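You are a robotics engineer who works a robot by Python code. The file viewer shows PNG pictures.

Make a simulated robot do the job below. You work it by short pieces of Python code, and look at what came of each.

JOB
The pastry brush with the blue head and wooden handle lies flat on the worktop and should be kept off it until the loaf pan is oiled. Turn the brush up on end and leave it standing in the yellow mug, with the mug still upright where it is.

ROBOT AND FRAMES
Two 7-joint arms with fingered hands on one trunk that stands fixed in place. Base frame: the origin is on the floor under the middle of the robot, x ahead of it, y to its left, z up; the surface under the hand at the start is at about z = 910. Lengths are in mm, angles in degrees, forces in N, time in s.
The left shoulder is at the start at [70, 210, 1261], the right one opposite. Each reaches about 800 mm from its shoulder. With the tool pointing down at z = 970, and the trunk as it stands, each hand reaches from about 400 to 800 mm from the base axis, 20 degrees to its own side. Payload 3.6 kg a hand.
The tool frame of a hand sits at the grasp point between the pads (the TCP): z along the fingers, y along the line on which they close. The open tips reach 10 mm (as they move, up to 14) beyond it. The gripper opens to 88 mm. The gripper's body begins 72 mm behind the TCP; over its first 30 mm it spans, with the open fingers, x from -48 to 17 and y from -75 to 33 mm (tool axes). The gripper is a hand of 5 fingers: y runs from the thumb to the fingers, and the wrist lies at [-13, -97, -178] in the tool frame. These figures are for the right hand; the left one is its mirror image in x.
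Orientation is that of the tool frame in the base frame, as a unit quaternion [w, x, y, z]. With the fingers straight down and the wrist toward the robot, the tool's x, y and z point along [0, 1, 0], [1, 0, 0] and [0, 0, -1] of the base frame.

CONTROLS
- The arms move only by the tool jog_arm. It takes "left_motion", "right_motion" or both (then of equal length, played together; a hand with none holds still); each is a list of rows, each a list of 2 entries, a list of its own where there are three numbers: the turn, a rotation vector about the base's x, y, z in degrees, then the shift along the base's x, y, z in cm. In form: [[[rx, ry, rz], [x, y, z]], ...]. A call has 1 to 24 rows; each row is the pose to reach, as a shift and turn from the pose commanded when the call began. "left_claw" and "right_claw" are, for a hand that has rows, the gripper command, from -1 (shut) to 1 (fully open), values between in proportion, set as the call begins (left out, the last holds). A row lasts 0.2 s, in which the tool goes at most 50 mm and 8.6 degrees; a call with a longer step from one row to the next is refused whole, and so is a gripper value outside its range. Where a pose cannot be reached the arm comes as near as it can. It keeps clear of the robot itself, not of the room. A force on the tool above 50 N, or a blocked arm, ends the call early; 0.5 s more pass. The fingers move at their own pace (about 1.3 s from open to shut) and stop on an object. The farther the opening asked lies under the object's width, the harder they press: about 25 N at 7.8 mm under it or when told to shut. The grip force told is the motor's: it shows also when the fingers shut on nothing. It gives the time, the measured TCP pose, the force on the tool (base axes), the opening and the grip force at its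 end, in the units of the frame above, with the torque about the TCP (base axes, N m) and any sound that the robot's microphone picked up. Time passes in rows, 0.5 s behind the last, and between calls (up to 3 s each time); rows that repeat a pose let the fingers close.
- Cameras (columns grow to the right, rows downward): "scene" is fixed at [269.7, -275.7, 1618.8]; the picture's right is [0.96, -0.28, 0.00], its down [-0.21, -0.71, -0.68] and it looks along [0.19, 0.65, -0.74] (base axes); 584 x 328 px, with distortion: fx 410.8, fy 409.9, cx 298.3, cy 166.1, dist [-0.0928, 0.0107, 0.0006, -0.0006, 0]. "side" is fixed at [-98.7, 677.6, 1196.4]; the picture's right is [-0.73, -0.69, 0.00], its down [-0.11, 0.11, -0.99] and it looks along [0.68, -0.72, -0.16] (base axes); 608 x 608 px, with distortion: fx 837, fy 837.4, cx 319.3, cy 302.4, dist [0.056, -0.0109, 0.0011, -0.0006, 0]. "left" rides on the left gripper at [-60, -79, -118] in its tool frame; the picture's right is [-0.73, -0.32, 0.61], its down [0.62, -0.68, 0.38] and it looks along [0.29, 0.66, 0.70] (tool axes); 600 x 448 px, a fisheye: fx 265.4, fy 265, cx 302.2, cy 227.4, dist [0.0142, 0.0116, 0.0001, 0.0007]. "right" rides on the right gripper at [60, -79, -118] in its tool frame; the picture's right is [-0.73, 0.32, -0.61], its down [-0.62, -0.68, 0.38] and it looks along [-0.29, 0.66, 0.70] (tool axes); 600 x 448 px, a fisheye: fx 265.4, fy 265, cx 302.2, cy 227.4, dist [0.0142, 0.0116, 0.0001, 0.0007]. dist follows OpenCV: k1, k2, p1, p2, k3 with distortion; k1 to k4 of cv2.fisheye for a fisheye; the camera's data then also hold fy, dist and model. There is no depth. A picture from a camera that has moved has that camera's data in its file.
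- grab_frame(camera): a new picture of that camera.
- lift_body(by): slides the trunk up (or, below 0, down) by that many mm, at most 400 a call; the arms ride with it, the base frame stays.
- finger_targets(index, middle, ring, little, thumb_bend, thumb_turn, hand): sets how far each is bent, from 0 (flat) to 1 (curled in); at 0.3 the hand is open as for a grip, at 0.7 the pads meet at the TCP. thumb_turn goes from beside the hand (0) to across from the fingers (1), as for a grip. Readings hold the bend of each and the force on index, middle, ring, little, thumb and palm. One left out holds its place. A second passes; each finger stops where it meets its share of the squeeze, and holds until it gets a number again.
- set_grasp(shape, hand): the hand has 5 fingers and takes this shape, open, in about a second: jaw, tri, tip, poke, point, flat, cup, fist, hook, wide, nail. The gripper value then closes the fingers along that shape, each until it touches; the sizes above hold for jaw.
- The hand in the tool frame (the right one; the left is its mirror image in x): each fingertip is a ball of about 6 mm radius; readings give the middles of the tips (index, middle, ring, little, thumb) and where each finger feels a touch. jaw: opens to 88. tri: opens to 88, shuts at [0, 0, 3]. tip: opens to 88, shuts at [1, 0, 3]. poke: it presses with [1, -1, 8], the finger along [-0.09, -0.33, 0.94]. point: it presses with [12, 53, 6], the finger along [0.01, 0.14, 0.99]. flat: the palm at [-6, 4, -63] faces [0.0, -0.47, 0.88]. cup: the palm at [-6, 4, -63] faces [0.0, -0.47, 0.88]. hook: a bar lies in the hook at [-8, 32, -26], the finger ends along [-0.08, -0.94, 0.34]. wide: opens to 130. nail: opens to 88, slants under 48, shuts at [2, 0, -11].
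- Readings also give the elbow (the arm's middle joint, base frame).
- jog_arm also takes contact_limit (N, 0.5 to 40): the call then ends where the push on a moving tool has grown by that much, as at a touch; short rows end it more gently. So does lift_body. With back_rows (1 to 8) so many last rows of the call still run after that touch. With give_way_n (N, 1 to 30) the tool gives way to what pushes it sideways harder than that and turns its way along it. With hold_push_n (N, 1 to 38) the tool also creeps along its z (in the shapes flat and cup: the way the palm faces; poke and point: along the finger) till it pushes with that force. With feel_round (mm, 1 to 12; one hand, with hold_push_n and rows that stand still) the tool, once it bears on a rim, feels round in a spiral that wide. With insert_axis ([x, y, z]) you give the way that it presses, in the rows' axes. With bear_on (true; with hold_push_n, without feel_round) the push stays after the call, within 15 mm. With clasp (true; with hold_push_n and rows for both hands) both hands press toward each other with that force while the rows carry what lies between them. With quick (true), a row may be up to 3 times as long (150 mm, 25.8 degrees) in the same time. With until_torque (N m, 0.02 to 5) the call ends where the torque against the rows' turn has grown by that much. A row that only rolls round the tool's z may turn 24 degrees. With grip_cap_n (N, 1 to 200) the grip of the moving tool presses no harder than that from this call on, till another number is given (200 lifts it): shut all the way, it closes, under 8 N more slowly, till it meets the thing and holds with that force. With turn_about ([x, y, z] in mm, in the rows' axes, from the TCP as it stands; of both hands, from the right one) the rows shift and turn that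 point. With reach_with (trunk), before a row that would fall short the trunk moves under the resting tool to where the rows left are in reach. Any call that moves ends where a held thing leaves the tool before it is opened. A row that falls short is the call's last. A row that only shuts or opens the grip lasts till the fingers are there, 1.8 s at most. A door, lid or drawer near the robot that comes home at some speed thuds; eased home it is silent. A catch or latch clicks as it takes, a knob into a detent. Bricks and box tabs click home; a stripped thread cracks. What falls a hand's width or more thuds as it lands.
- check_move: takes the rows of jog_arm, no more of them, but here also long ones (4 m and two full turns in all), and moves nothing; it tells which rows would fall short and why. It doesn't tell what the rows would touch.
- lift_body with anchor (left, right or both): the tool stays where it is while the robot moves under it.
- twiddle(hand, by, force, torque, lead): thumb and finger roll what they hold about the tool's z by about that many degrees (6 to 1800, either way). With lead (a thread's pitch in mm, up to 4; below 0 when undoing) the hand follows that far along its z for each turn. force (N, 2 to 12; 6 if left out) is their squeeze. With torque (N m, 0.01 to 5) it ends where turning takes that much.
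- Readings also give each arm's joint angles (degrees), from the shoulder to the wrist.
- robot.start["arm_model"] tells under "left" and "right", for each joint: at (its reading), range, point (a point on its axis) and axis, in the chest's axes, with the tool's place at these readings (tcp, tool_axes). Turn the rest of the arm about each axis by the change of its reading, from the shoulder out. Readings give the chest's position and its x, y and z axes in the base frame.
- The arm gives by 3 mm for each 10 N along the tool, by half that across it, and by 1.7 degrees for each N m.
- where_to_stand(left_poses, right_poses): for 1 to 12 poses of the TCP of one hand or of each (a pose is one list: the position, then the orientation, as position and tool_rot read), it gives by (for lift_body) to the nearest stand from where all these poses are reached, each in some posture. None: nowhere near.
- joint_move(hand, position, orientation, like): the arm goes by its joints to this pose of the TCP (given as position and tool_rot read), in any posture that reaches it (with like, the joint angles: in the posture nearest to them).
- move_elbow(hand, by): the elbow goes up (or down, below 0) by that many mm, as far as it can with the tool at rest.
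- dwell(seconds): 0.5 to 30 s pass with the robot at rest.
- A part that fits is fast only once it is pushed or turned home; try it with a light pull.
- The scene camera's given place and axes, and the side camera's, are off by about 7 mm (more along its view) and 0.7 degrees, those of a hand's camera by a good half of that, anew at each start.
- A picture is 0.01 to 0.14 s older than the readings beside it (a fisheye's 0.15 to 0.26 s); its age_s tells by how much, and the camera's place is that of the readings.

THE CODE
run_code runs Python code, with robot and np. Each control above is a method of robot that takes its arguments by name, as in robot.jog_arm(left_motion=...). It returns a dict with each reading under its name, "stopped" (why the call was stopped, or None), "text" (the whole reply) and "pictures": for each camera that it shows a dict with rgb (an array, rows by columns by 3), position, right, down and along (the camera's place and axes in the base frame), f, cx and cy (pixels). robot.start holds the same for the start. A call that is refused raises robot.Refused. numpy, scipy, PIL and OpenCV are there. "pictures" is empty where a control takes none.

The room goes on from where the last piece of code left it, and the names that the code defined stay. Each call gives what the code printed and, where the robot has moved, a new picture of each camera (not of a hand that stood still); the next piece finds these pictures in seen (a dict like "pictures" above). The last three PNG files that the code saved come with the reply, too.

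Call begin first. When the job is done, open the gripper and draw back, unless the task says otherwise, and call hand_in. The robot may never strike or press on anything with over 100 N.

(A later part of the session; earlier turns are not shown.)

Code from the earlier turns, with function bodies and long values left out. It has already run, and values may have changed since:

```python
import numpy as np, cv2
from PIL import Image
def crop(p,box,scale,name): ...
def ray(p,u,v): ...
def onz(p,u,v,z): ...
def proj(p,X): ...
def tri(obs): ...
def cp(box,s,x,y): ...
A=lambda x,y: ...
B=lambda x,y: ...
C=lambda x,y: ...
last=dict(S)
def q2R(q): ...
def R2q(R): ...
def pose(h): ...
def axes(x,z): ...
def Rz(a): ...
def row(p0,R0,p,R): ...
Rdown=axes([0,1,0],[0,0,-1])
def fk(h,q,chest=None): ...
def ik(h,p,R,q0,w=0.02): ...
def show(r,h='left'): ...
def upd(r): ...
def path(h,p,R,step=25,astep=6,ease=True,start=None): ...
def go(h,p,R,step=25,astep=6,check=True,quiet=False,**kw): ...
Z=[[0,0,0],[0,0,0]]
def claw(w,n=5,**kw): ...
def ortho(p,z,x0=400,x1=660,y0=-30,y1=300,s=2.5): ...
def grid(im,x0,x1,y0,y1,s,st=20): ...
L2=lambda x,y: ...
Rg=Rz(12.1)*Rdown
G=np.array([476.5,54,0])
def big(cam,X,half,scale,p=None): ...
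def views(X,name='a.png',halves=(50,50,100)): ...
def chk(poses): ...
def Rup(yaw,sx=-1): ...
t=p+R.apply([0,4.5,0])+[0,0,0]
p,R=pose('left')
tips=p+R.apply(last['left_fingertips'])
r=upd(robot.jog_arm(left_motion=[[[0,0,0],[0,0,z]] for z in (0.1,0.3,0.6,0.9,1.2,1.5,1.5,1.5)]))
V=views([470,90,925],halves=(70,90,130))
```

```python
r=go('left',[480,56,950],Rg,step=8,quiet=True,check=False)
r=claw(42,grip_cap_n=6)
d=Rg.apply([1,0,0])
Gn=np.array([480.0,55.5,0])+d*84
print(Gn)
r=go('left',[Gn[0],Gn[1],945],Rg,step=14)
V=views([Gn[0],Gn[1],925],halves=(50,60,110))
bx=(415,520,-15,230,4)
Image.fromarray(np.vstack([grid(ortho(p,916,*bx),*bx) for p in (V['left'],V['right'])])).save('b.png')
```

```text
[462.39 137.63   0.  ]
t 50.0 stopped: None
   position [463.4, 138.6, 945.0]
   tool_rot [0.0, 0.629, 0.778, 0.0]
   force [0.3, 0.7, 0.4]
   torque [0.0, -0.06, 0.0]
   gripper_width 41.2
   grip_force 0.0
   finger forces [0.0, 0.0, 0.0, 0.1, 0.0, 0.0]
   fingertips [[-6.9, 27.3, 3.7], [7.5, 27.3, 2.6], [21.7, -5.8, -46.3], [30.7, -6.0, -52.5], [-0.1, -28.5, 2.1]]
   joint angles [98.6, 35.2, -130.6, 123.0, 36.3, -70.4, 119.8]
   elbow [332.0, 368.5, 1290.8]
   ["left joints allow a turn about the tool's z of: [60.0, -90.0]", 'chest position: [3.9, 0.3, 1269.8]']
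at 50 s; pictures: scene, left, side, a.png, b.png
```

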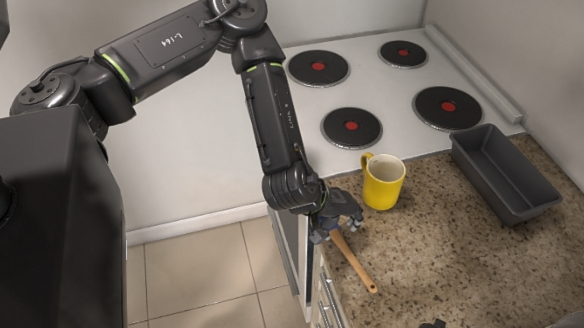

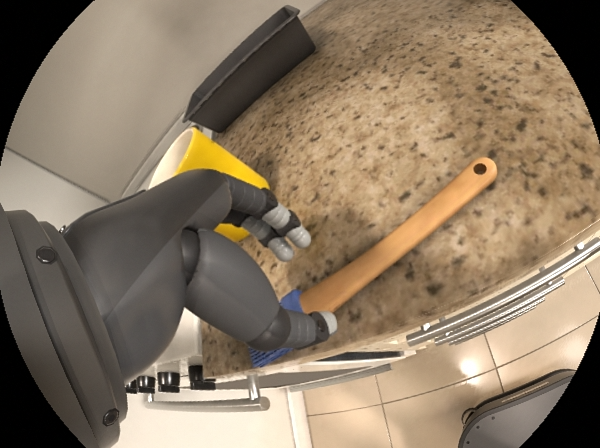

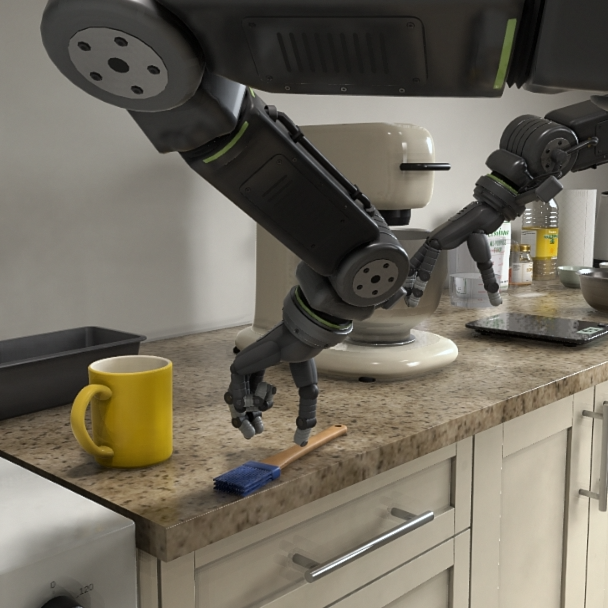

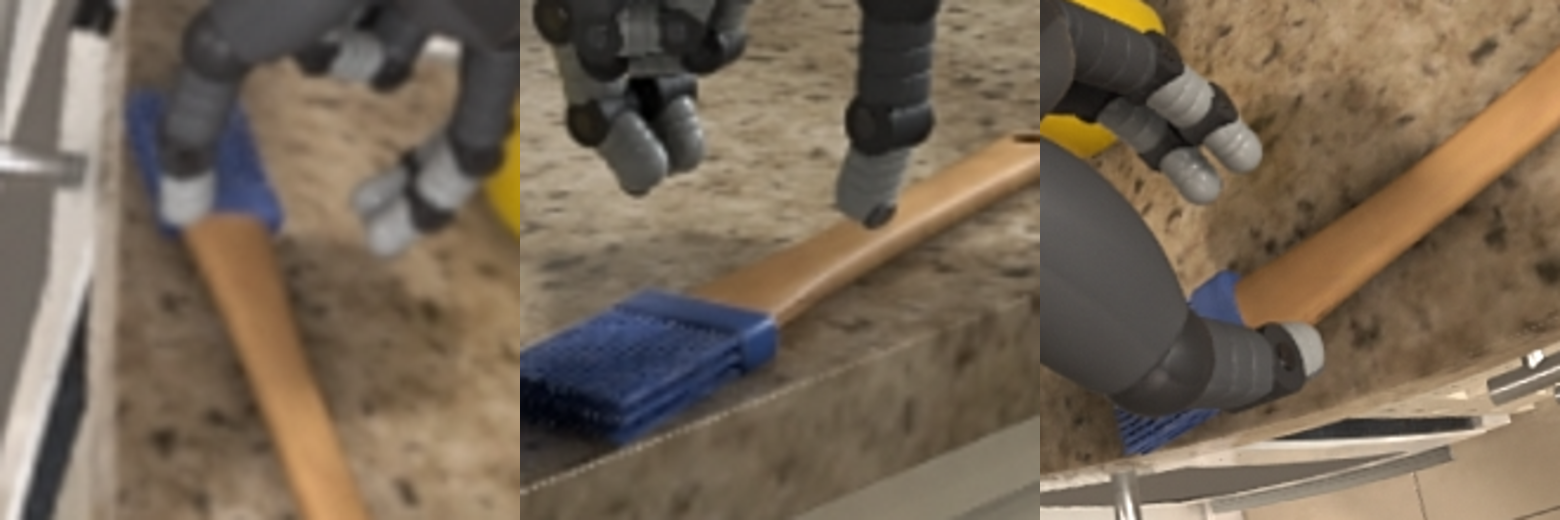

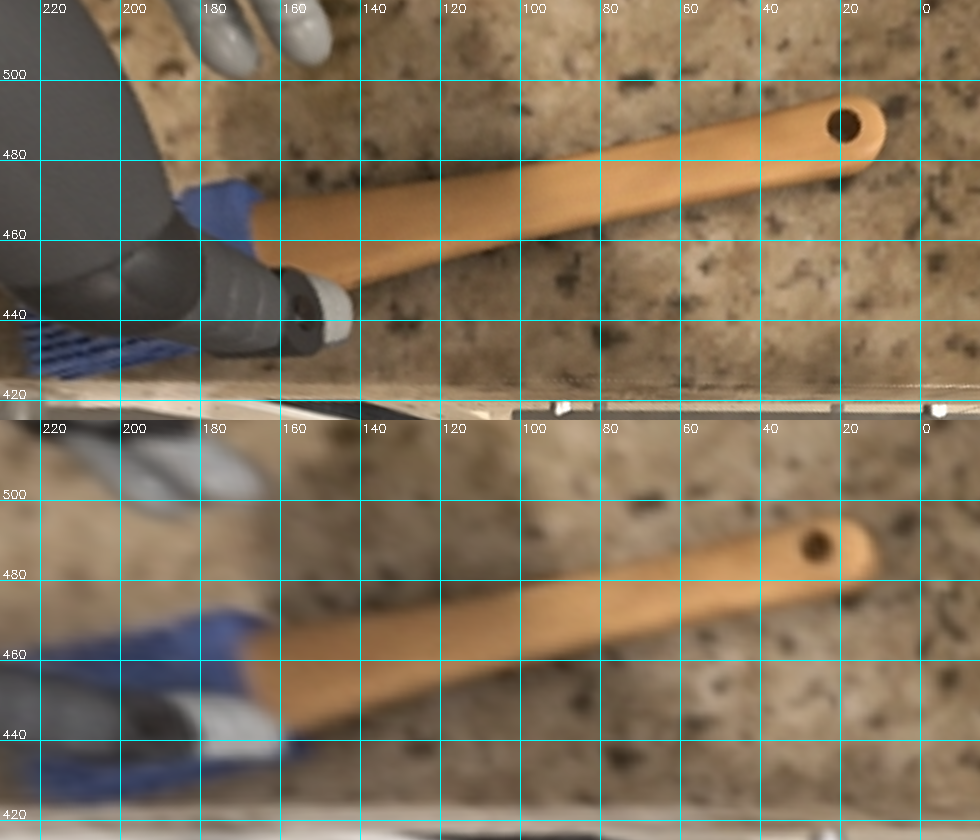

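```python
r=claw(36)
r=go('left',[463,137.5,925],Rg,step=5,quiet=True,check=False)
r=upd(robot.jog_arm(left_motion=[[[0,0,0],[0,0,-0.1]],[[0,0,0],[0,0,-0.2]],[[0,0,0],[0,0,-0.3]]]+[[[0,0,0],[0,0,-0.3]]]*6,hold_push_n=4))
show(r)
V=views([Gn[0],Gn[1],918],halves=(30,40,70))
```

```text
t 55.0 stopped: None
   position [463.2, 136.1, 920.3]
   tool_rot [0.002, 0.629, 0.777, -0.002]
   force [1.0, 1.3, 5.3]
   torque [0.06, 0.0, 0.01]
   gripper_width 34.1
   grip_force 0.1
   finger forces [0.1, 3.2, 0.0, 0.1, 2.3, 0.0]
   fingertips [[-7.0, 24.1, 3.3], [7.4, 24.4, 4.5], [21.7, -5.8, -46.3], [30.1, -7.4, -52.7], [-0.3, -24.4, 3.7]]
   joint angles [94.3, 34.4, -130.7, 120.3, 32.7, -69.6, 121.1]
   elbow [335.3, 366.5, 1270.4]
   ["left joints allow a turn about the tool's z of: [60.0, -90.0]", 'chest position: [3.6, -0.1, 1269.8]']
at 55 s; pictures: scene, left, side, a.png
```

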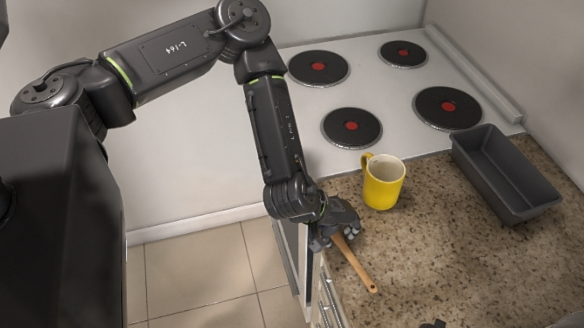

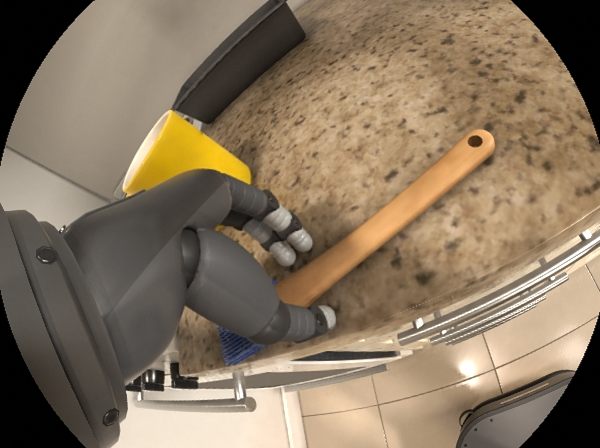

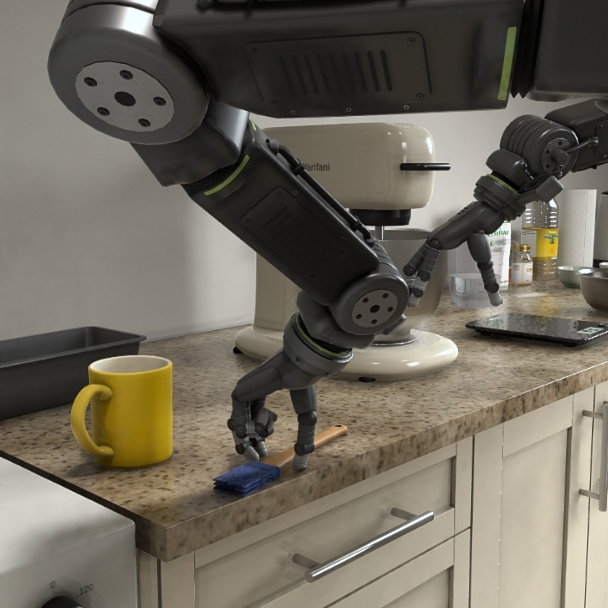

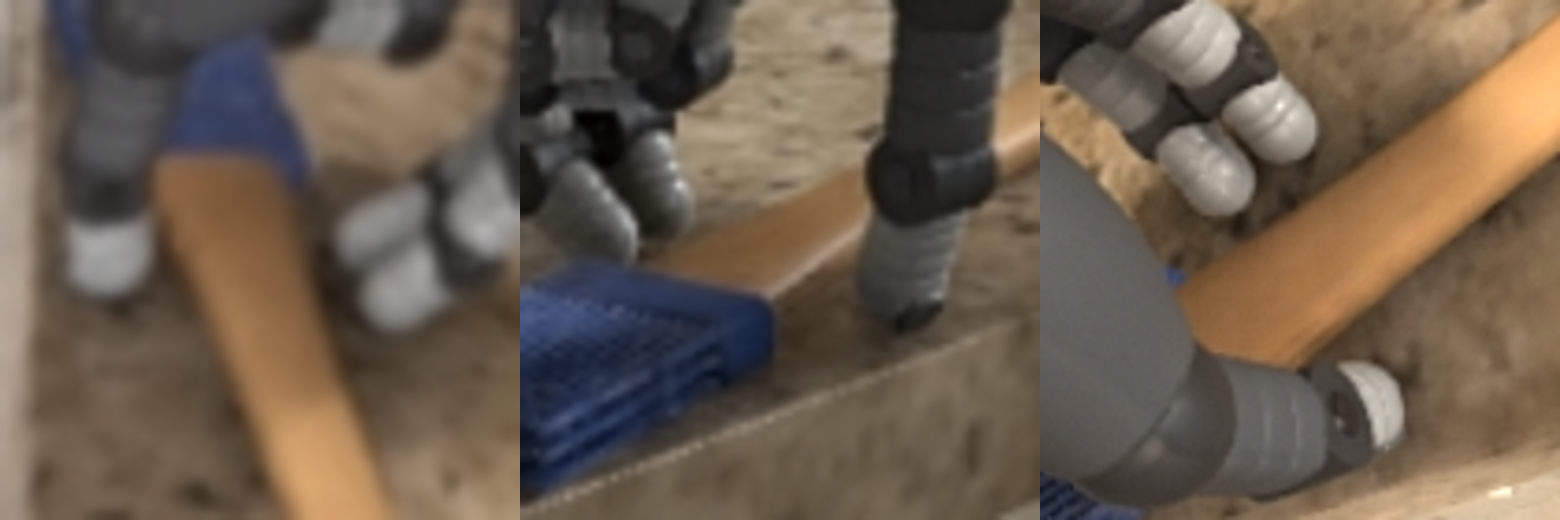

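```python
r=upd(robot.jog_arm(left_motion=[Z]*12,left_claw=-1,grip_cap_n=7,hold_push_n=4))
show(r)
V=views([Gn[0],Gn[1],918],halves=(30,40,70))
```

```text
t 57.8 stopped: None
   position [461.4, 136.1, 920.2]
   tool_rot [0.001, 0.63, 0.777, -0.003]
   force [0.1, -0.1, 4.1]
   torque [0.02, 0.03, 0.0]
   gripper_width 17.8
   grip_force 6.8
   finger forces [2.9, 5.9, 0.0, 0.1, 9.1, 0.0]
   fingertips [[-7.4, 13.3, 3.3], [7.4, 14.2, 2.7], [21.6, -5.5, -54.3], [31.0, -5.5, -58.2], [0.5, -17.5, 2.4]]
   joint angles [94.3, 34.4, -130.7, 120.3, 32.8, -69.6, 121.1]
   elbow [335.3, 366.5, 1270.4]
   ["left joints allow a turn about the tool's z of: [60.0, -90.0]", 'chest position: [3.6, -0.2, 1269.8]']
at 58 s; pictures: scene, left, side, a.png
```

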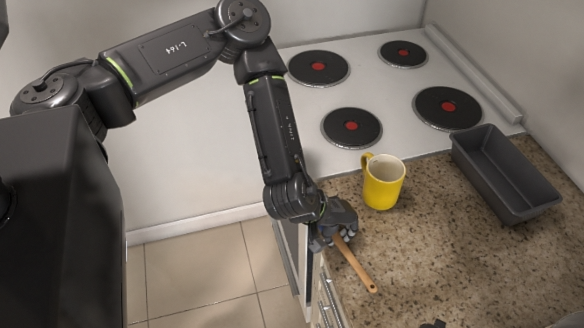

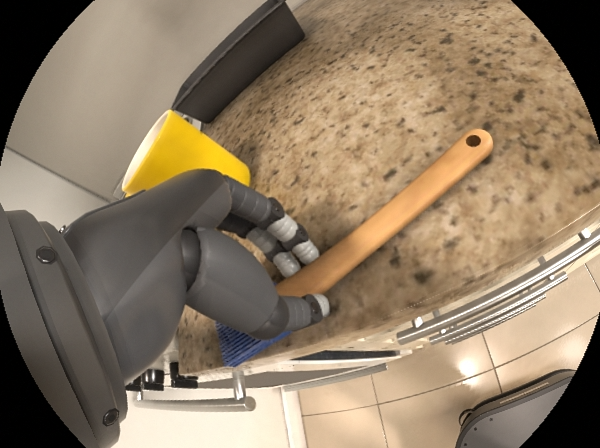

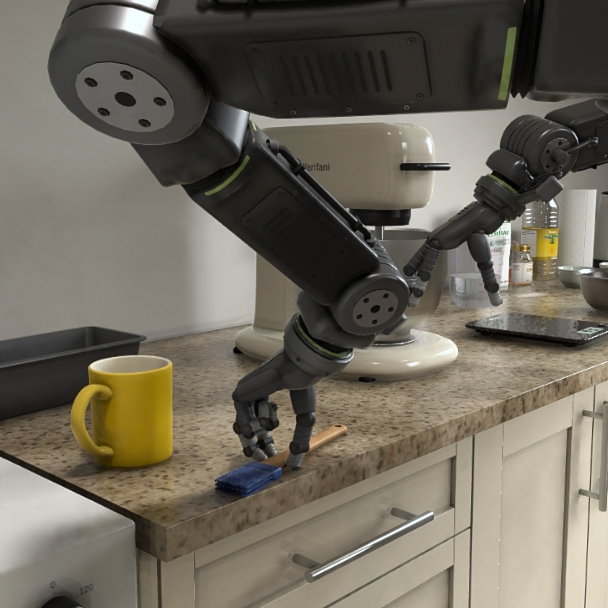

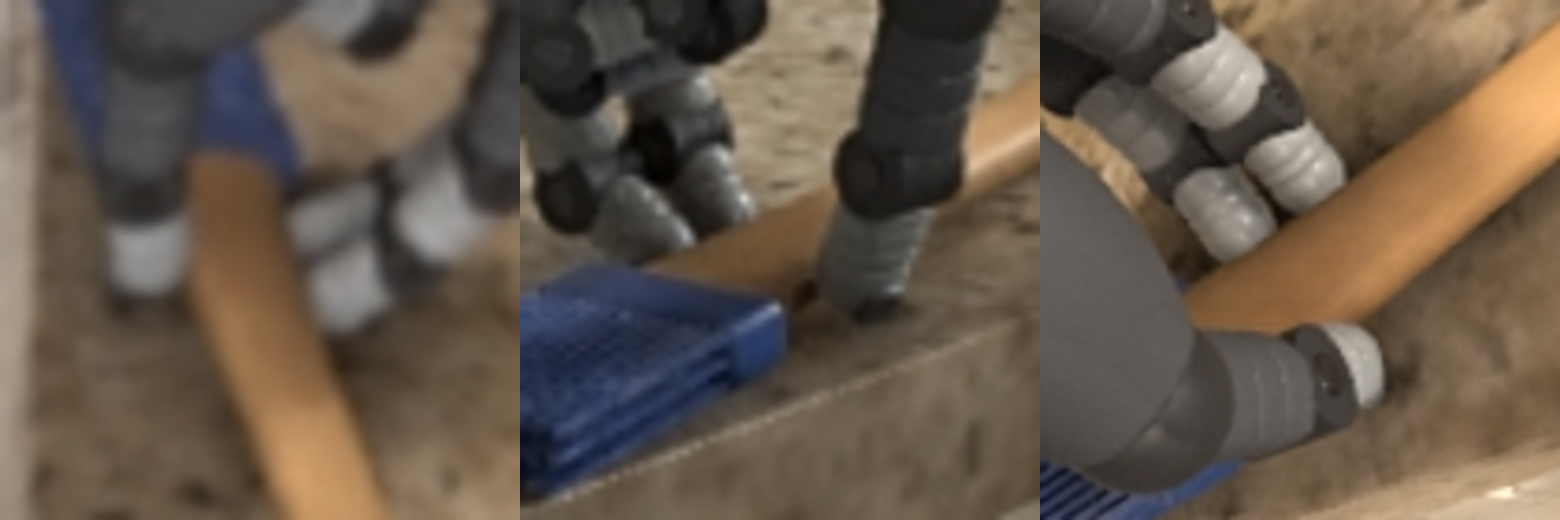

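```python
Pg=V; pg=pose('left')
r=upd(robot.jog_arm(left_motion=[[[0,0,0],[0,0,z]] for z in (0.1,0.3,0.5,0.7,0.9,1.1,1.3,1.3,1.3)]))
show(r)
V1=views([465,120,925],halves=(60,80,140))
r=upd(robot.dwell(seconds=3)); show(r)
V=views([465,120,925],'b.png',halves=(60,80,140))
```

```text
t 59.7 stopped: stopped in row 8 (left hand): the held thing left the tool; the commanded pose is now the measured one
   position [462.9, 137.2, 929.4]
   tool_rot [0.001, 0.628, 0.778, -0.003]
   force [0.5, -0.2, -1.1]
   torque [-0.03, -0.03, -0.02]
   gripper_width 2.8
   grip_force 0.1
   finger forces [0.1, 0.0, 0.0, 0.0, 0.0, 0.0]
   fingertips [[-6.5, 7.8, 3.6], [7.4, 6.0, 2.7], [20.7, -5.9, -46.3], [30.3, -7.0, -51.8], [-0.2, -9.0, 3.3]]
   joint angles [95.4, 35.1, -129.9, 121.4, 34.1, -70.2, 120.2]
   elbow [334.7, 368.7, 1277.1]
   ["left joints allow a turn about the tool's z of: [60.0, -90.0]", 'chest position: [4.1, -0.1, 1269.7]', 'stopped in row 8 (left hand): the held thing left the tool; the commanded pose is now the measured one']
t 62.7 stopped: None
   position [462.8, 137.2, 929.3]
   tool_rot [0.001, 0.628, 0.778, -0.003]
   force [-1.3, -0.3, 0.1]
   torque [0.0, 0.01, -0.01]
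   gripper_width 0.5
   grip_force 7.1
   finger forces [0.0, 0.1, 0.0, 0.1, 0.0, 0.0]
   fingertips [[-7.8, 2.3, 3.8], [7.9, 2.4, 3.2], [21.3, -4.7, -51.4], [30.0, -5.7, -55.1], [-0.1, -4.3, 1.8]]
   joint angles [95.4, 35.0, -129.9, 121.4, 34.1, -70.2, 120.2]
   elbow [334.7, 368.7, 1277.1]
   ['chest position: [4.0, -0.1, 1269.7]']
at 63 s; pictures: scene, left, side, a.png, b.png
```

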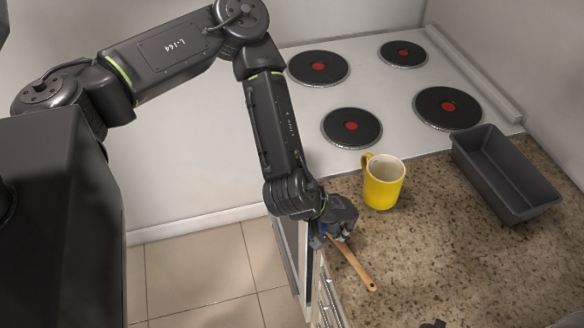

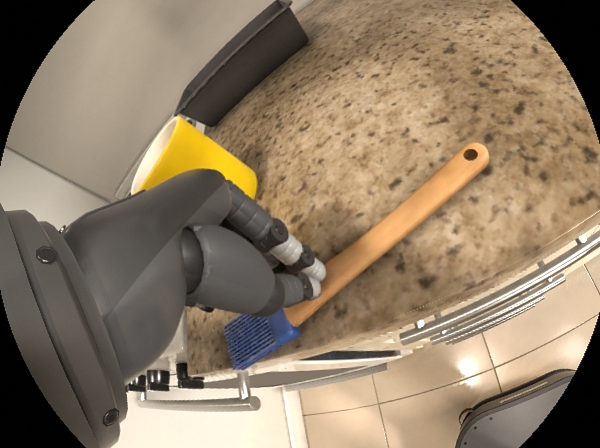

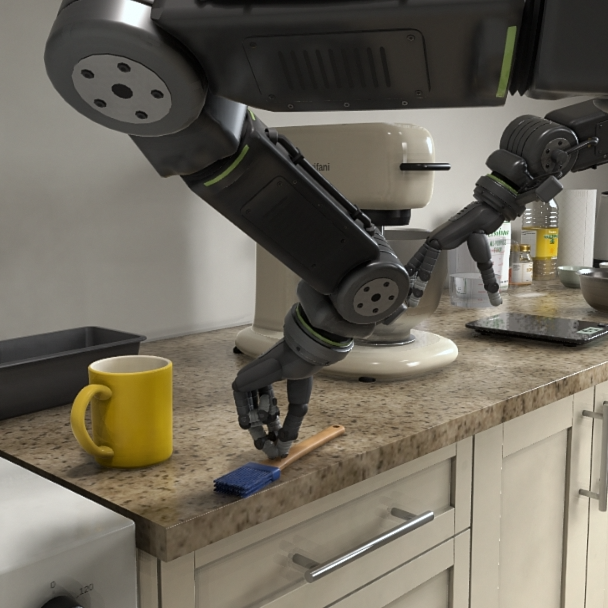

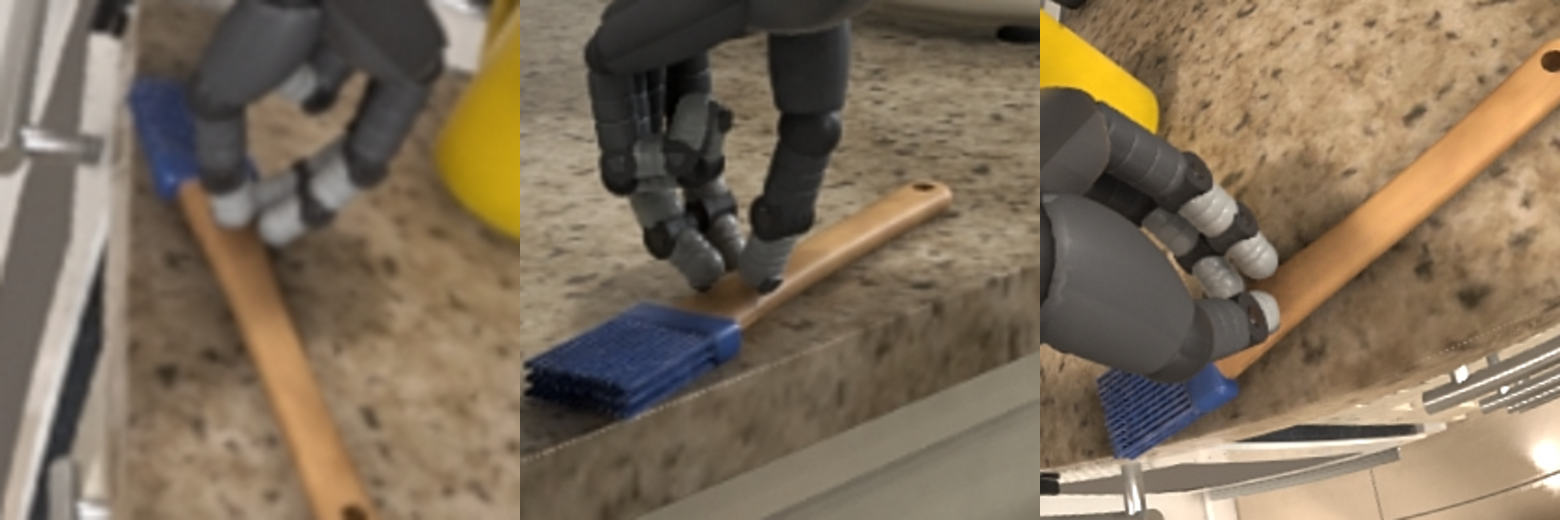

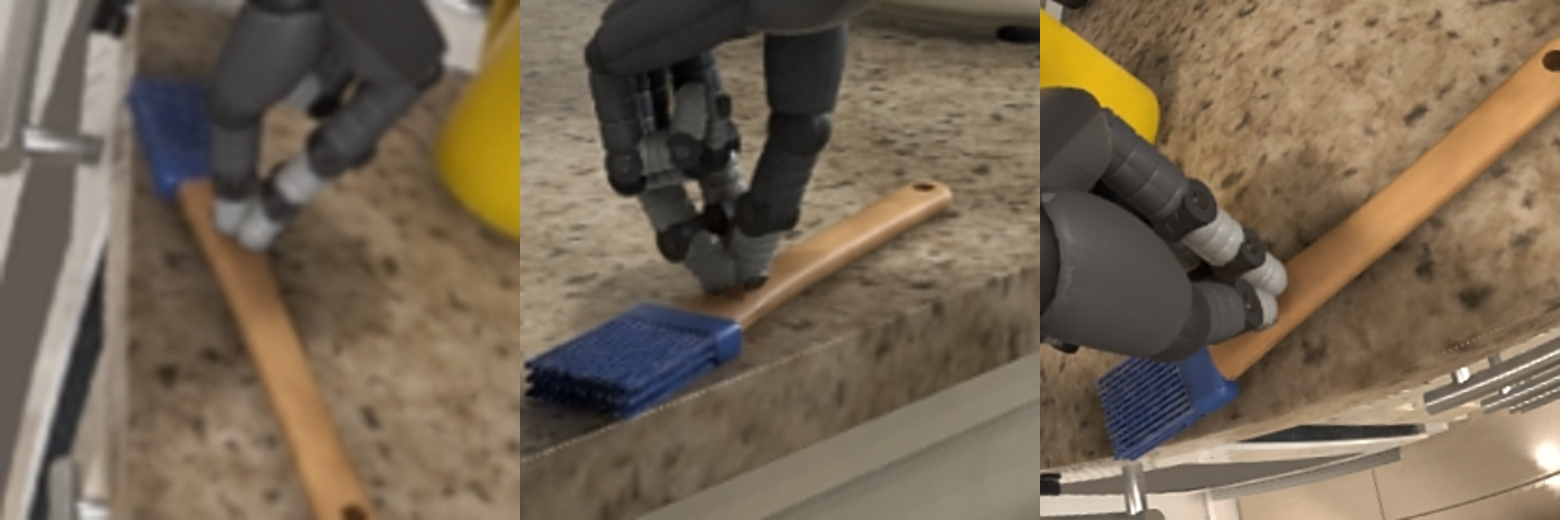

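```python
r=go('left',[463,137,965],Rg,step=9,quiet=True,check=False)
upd(robot.set_grasp(shape='nail',hand='left'))
r=claw(33)
r=go('left',[463,134,930],Rg,step=9)
V=views([Gn[0],Gn[1],925],halves=(50,60,110))
bx=(415,520,-15,230,4)
Image.fromarray(np.vstack([grid(ortho(p,916,*bx),*bx) for p in (V['left'],V['right'])])).save('b.png')
```

```text
t 69.0 stopped: None
   position [461.9, 135.0, 930.0]
   tool_rot [0.0, 0.629, 0.777, 0.0]
   force [-0.5, 0.4, 0.8]
   torque [-0.01, -0.03, 0.01]
   gripper_width 32.9
   grip_force 0.1
   finger forces [0.1, 0.0, 0.0, 0.0, 0.0, 0.0]
   fingertips [[-1.1, 22.0, -10.8], [8.5, -2.8, -40.2], [20.6, -6.2, -45.5], [31.1, -6.8, -52.1], [0.2, -22.9, -11.6]]
   joint angles [95.4, 34.9, -129.3, 121.9, 34.5, -71.3, 119.8]
   elbow [337.1, 370.3, 1274.3]
   ["left joints allow a turn about the tool's z of: [60.0, -90.0]", 'chest position: [3.4, -2.0, 1267.1]']
at 69 s; pictures: scene, left, side, a.png, b.png
```

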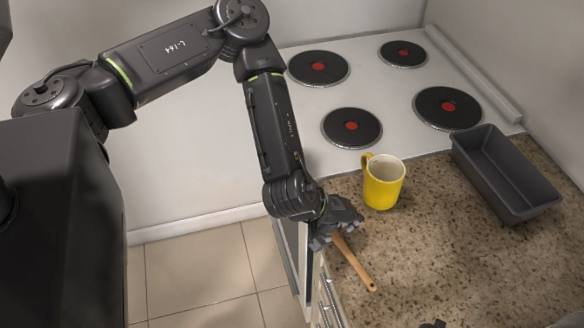

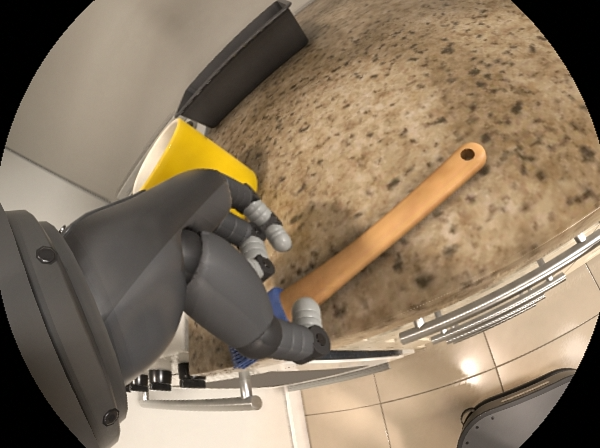

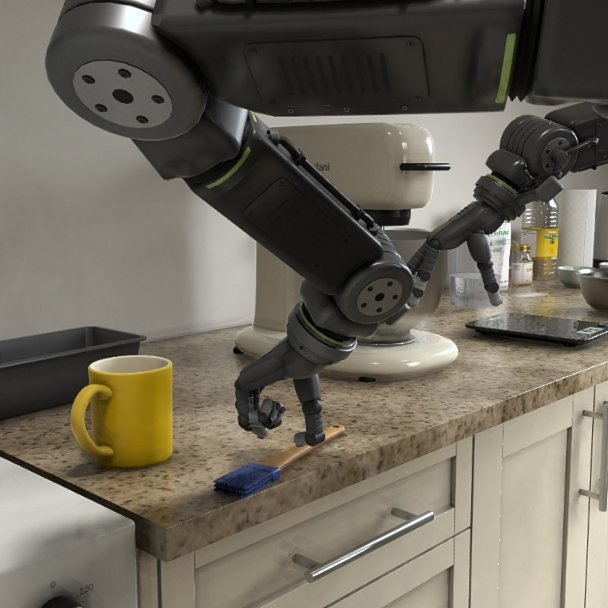

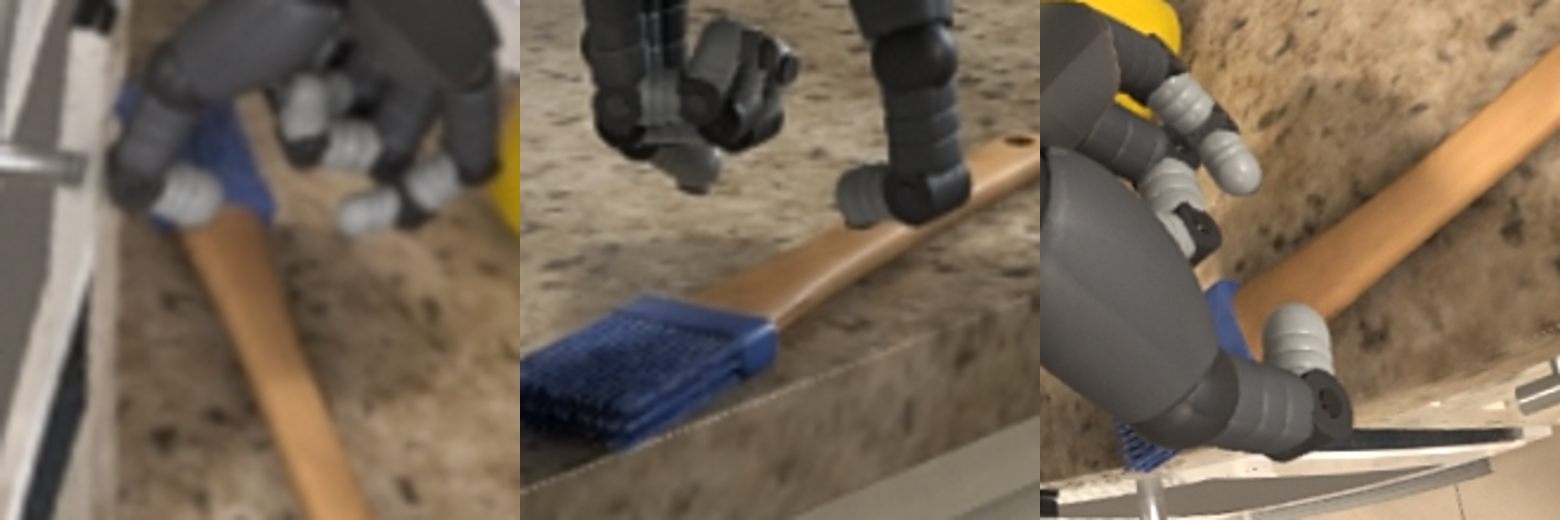

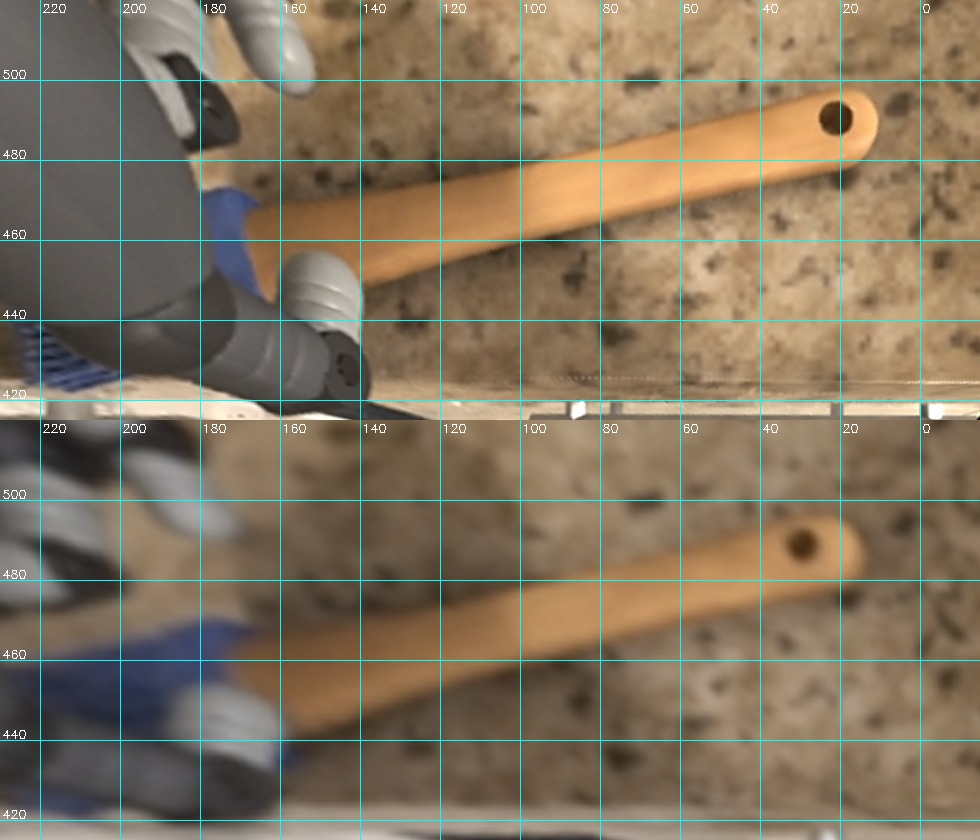

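```python
Rg=Rz(13)*Rdown
r=go('left',[463,136,911],Rg,step=4,quiet=True,check=False,contact_limit=3)
show(r)
r=upd(robot.jog_arm(left_motion=[[[0,0,0],[0,0,-0.1]],[[0,0,0],[0,0,-0.2]]]+[[[0,0,0],[0,0,-0.2]]]*7,hold_push_n=3))
show(r)
V=views([Gn[0],Gn[1],918],halves=(30,40,70))
```

```text
t 70.5 stopped: None
   position [464.6, 135.1, 912.4]
   tool_rot [0.001, 0.622, 0.783, 0.002]
   force [-0.1, -0.2, -0.5]
   torque [-0.02, 0.02, -0.04]
   gripper_width 32.9
   grip_force 0.1
   finger forces [0.0, 0.1, 0.1, 0.0, 0.0, 0.0]
   fingertips [[-1.1, 22.0, -10.8], [8.5, -2.8, -40.2], [20.6, -6.2, -45.5], [31.1, -6.8, -52.1], [0.2, -22.9, -11.6]]
   joint angles [93.4, 33.1, -130.8, 119.3, 32.5, -70.5, 122.5]
   elbow [340.4, 362.8, 1265.3]
   ["left joints allow a turn about the tool's z of: [60.0, -80.0]", 'chest position: [2.5, -0.9, 1268.5]']
t 72.5 stopped: None
   position [463.7, 134.0, 906.0]
   tool_rot [0.003, 0.622, 0.783, 0.002]
   force [0.0, 0.6, 5.2]
   torque [0.0, -0.02, 0.01]
   gripper_width 33.2
   grip_force 0.0
   finger forces [3.2, 0.1, 0.0, 0.1, 0.9, 0.0]
   fingertips [[-1.1, 22.0, -10.8], [8.5, -2.8, -40.2], [20.6, -6.2, -45.5], [31.1, -6.8, -52.1], [0.4, -23.6, -12.2]]
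   joint angles [92.1, 32.8, -130.8, 118.3, 31.4, -70.3, 122.9]
   elbow [339.1, 358.8, 1260.3]
   ["left joints allow a turn about the tool's z of: [70.0, -80.0]", 'chest position: [3.6, -0.3, 1268.1]']
at 73 s; pictures: scene, left, side, a.png
```

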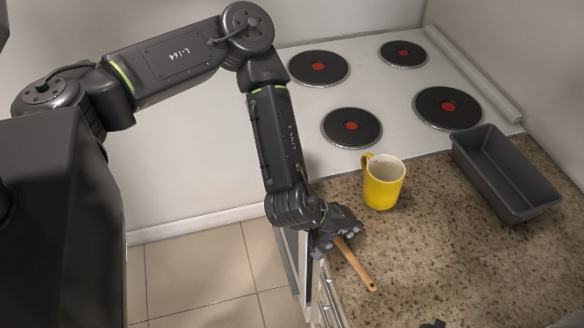

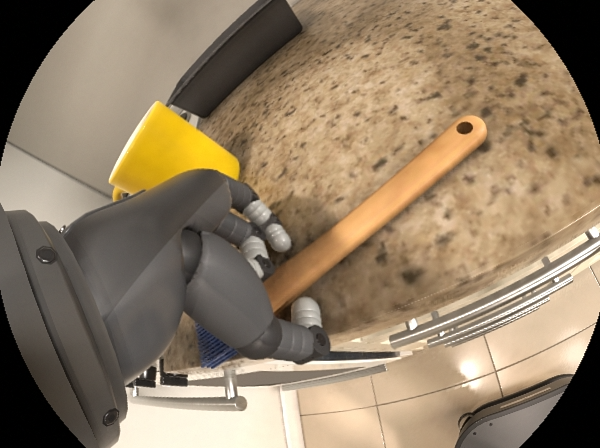

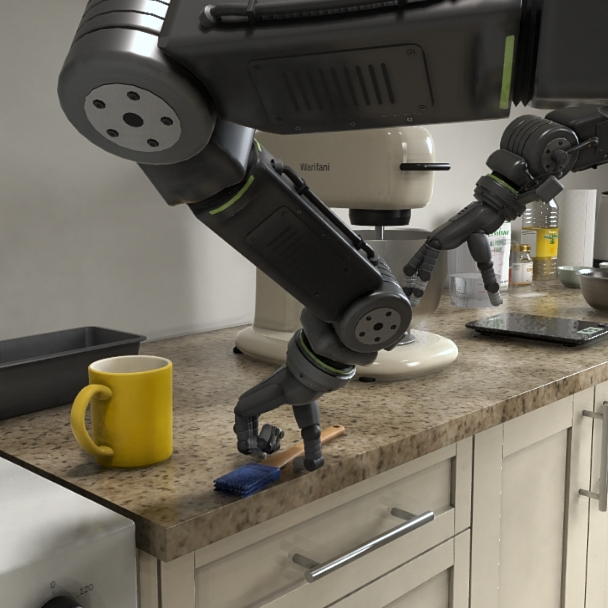

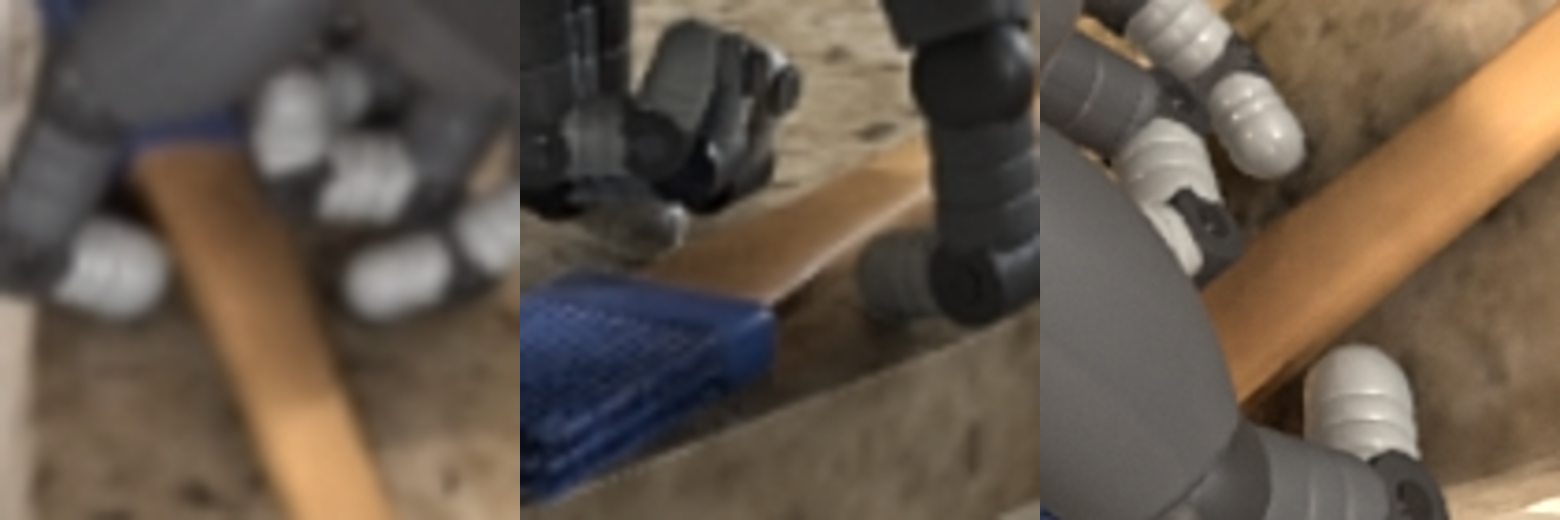

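```python
r=upd(robot.jog_arm(left_motion=[Z]*10,left_claw=-1,grip_cap_n=5,hold_push_n=3))
show(r); print(r['text'])
V=views([Gn[0],Gn[1],918],halves=(30,40,70))
```

```text
t 74.9 stopped: None
   position [463.3, 134.4, 905.9]
   tool_rot [0.002, 0.622, 0.783, 0.001]
   force [-0.4, 0.4, 2.7]
   torque [-0.04, -0.05, 0.01]
   gripper_width 17.6
   grip_force 5.2
   finger forces [6.3, 0.0, 0.0, 0.1, 6.6, 0.1]
   fingertips [[-2.6, 14.4, -10.5], [7.2, -2.3, -47.5], [20.8, -4.9, -52.3], [30.8, -5.6, -57.4], [-1.7, -15.6, -12.0]]
   joint angles [92.0, 33.0, -130.8, 118.4, 31.4, -70.4, 122.8]
   elbow [336.5, 357.1, 1256.5]
   ["left joints allow a turn about the tool's z of: [70.0, -80.0]", 'chest position: [3.9, -0.3, 1268.0]']
time_s: 74.9
left_position: [463.3, 134.4, 905.9]
left_tool_rot: [0.002, 0.622, 0.783, 0.001]
left_force: [-0.4, 0.4, 2.7]
left_mean force: [-0.02, 0.37, 2.71]
left_torque: [-0.04, -0.05, 0.01]
left_gripper_width: 17.6
left_grip_force: 5.2
left_shape: nail
left_bend: [0.72, 0.99, 1.0, 1.0, 0.5, 1.0]
left_finger forces: [6.3, 0.0, 0.0, 0.1, 6.6, 0.1]
left_fingertips: [[-2.6, 14.4, -10.5], [7.2, -2.3, -47.5], [20.8, -4.9, -52.3], [30.8, -5.6, -57.4], [-1.7, -15.6, -12.0]]
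left_touch: [[-1.9, 10.0, -9.3], -, -, -, [-0.5, -12.1, -9.8]]
left_joint angles: [92.0, 33.0, -130.8, 118.4, 31.4, -70.4, 122.8]
left_elbow: [336.5, 357.1, 1256.5]
right_position: [458.0, -153.9, 1041.4]
right_tool_rot: [0.001, 0.384, 0.923, 0.0]
right_force: [0.2, 0.3, 0.1]
right_mean force: [-0.11, -0.07, -0.1]
right_torque: [0.0, 0.01, 0.02]
right_gripper_width: 87.7
right_grip_force: 0.2
right_shape: jaw
right_bend: [0.3, 0.3, 0.3, 0.3, 0.3, 0.97]
right_finger forces: [0.0, 0.0, 0.0, 0.0, 0.0, 0.0]
right_fingertips: [[5.1, 49.6, 2.1], [-8.9, 49.9, 3.7], [-22.7, 50.0, -0.6], [-36.1, 47.0, -15.8], [0.0, -50.9, 0.5]]
right_joint angles: [103.5, 60.8, -115.6, 124.4, -108.8, 40.5, -153.1]
right_elbow: [241.9, -467.8, 1293.6]
left joints allow a turn about the tool's z of: [70.0, -80.0]
trunk travel left (down, up): [-806.0, 134.0]
chest position: [3.9, -0.3, 1268.0]
chest axes: [[1.0, 0.0, -0.0024], [0.0, 1.0, 0.0004], [0.0024, -0.0004, 1.0]]
at 75 s; pictures: scene, left, side, a.png
```

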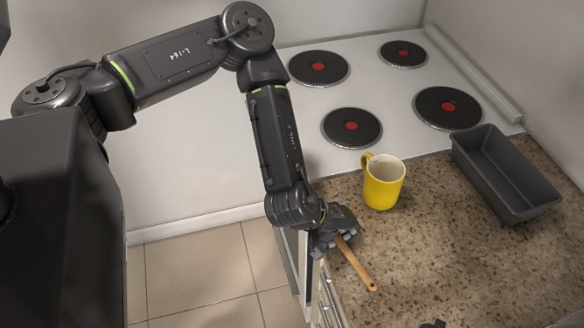

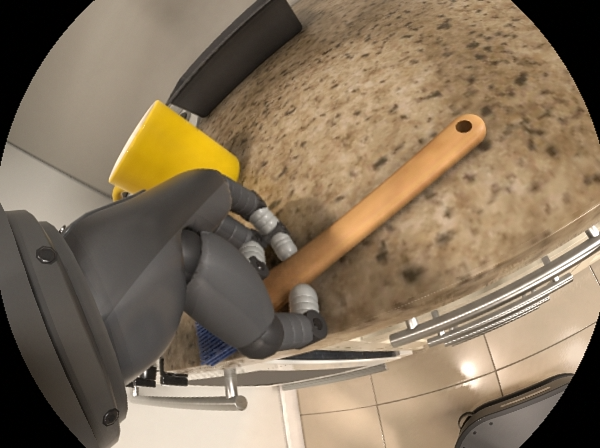

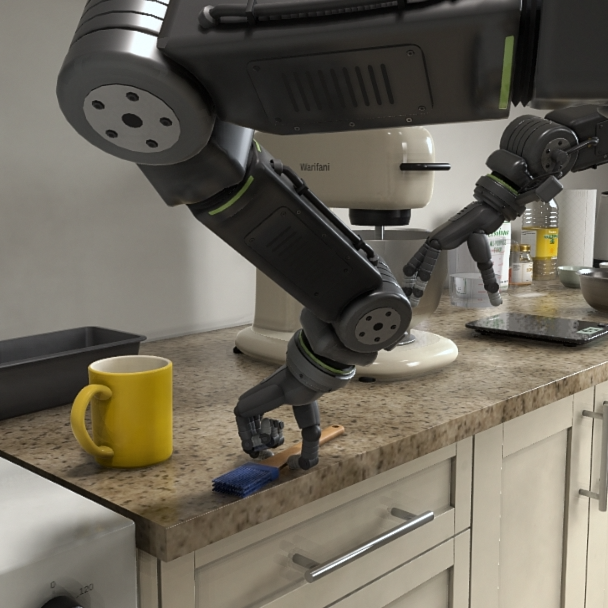

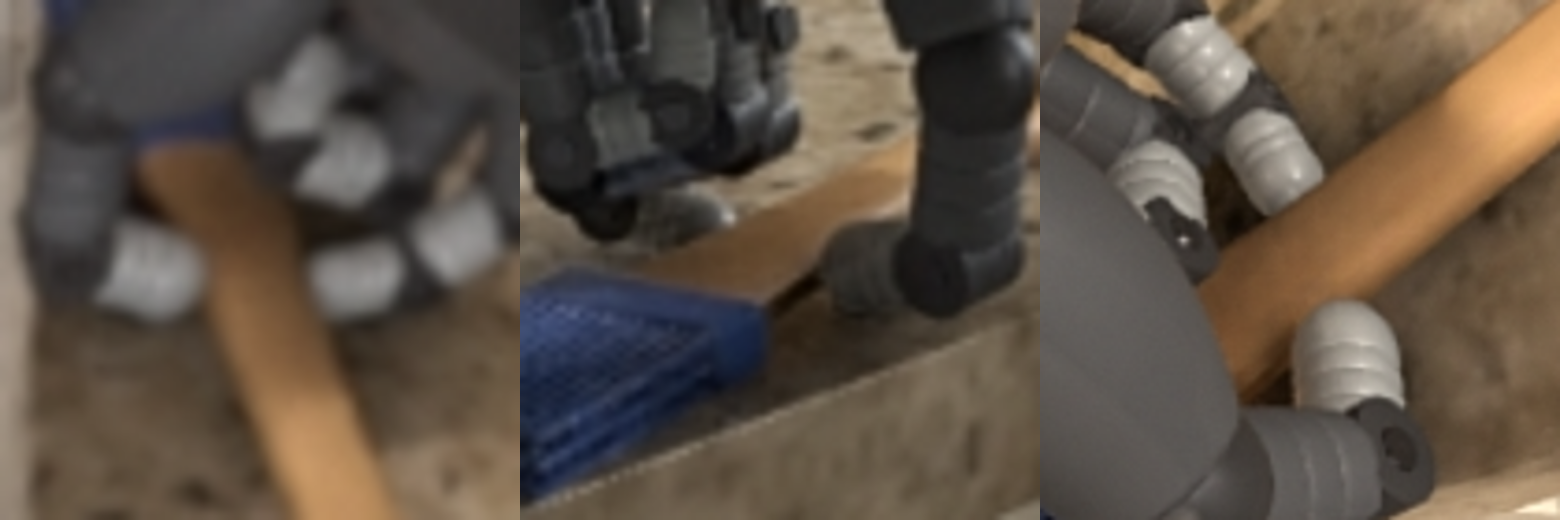

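```python
Pg=V; pg=pose('left')
def sh(r):
    show(r); print('   touch',r.get('left_touch'),'meanF',r.get('left_mean force'))
r=upd(robot.jog_arm(left_motion=[[[0,0,0],[0,0,z]] for z in (0.8,1.6,1.6,1.6)]))
sh(r)
V=views([465,120,925],halves=(60,80,140))
```

```text
t 76.0 stopped: None
   position [463.8, 134.2, 919.5]
   tool_rot [0.002, 0.622, 0.783, 0.001]
   force [0.0, 0.9, -0.2]
   torque [0.03, -0.01, -0.03]
   gripper_width 17.2
   grip_force 5.7
   finger forces [4.2, 0.1, 0.1, 0.0, 4.3, 0.1]
   fingertips [[-2.6, 14.4, -10.5], [7.2, -2.3, -47.5], [20.8, -4.9, -52.3], [30.8, -5.6, -57.4], [-1.7, -15.6, -12.0]]
   joint angles [93.7, 33.9, -129.8, 120.2, 33.1, -71.2, 121.6]
   elbow [337.0, 362.9, 1266.0]
   ["left joints allow a turn about the tool's z of: [60.0, -80.0]", 'chest position: [4.2, -0.8, 1268.0]']
   touch [[-1.4, 9.6, -11.2], None, None, None, [-1.7, -11.0, -11.9]] meanF [-0.36, 0.19, -0.16]
at 76 s; pictures: scene, left, side, a.png
```

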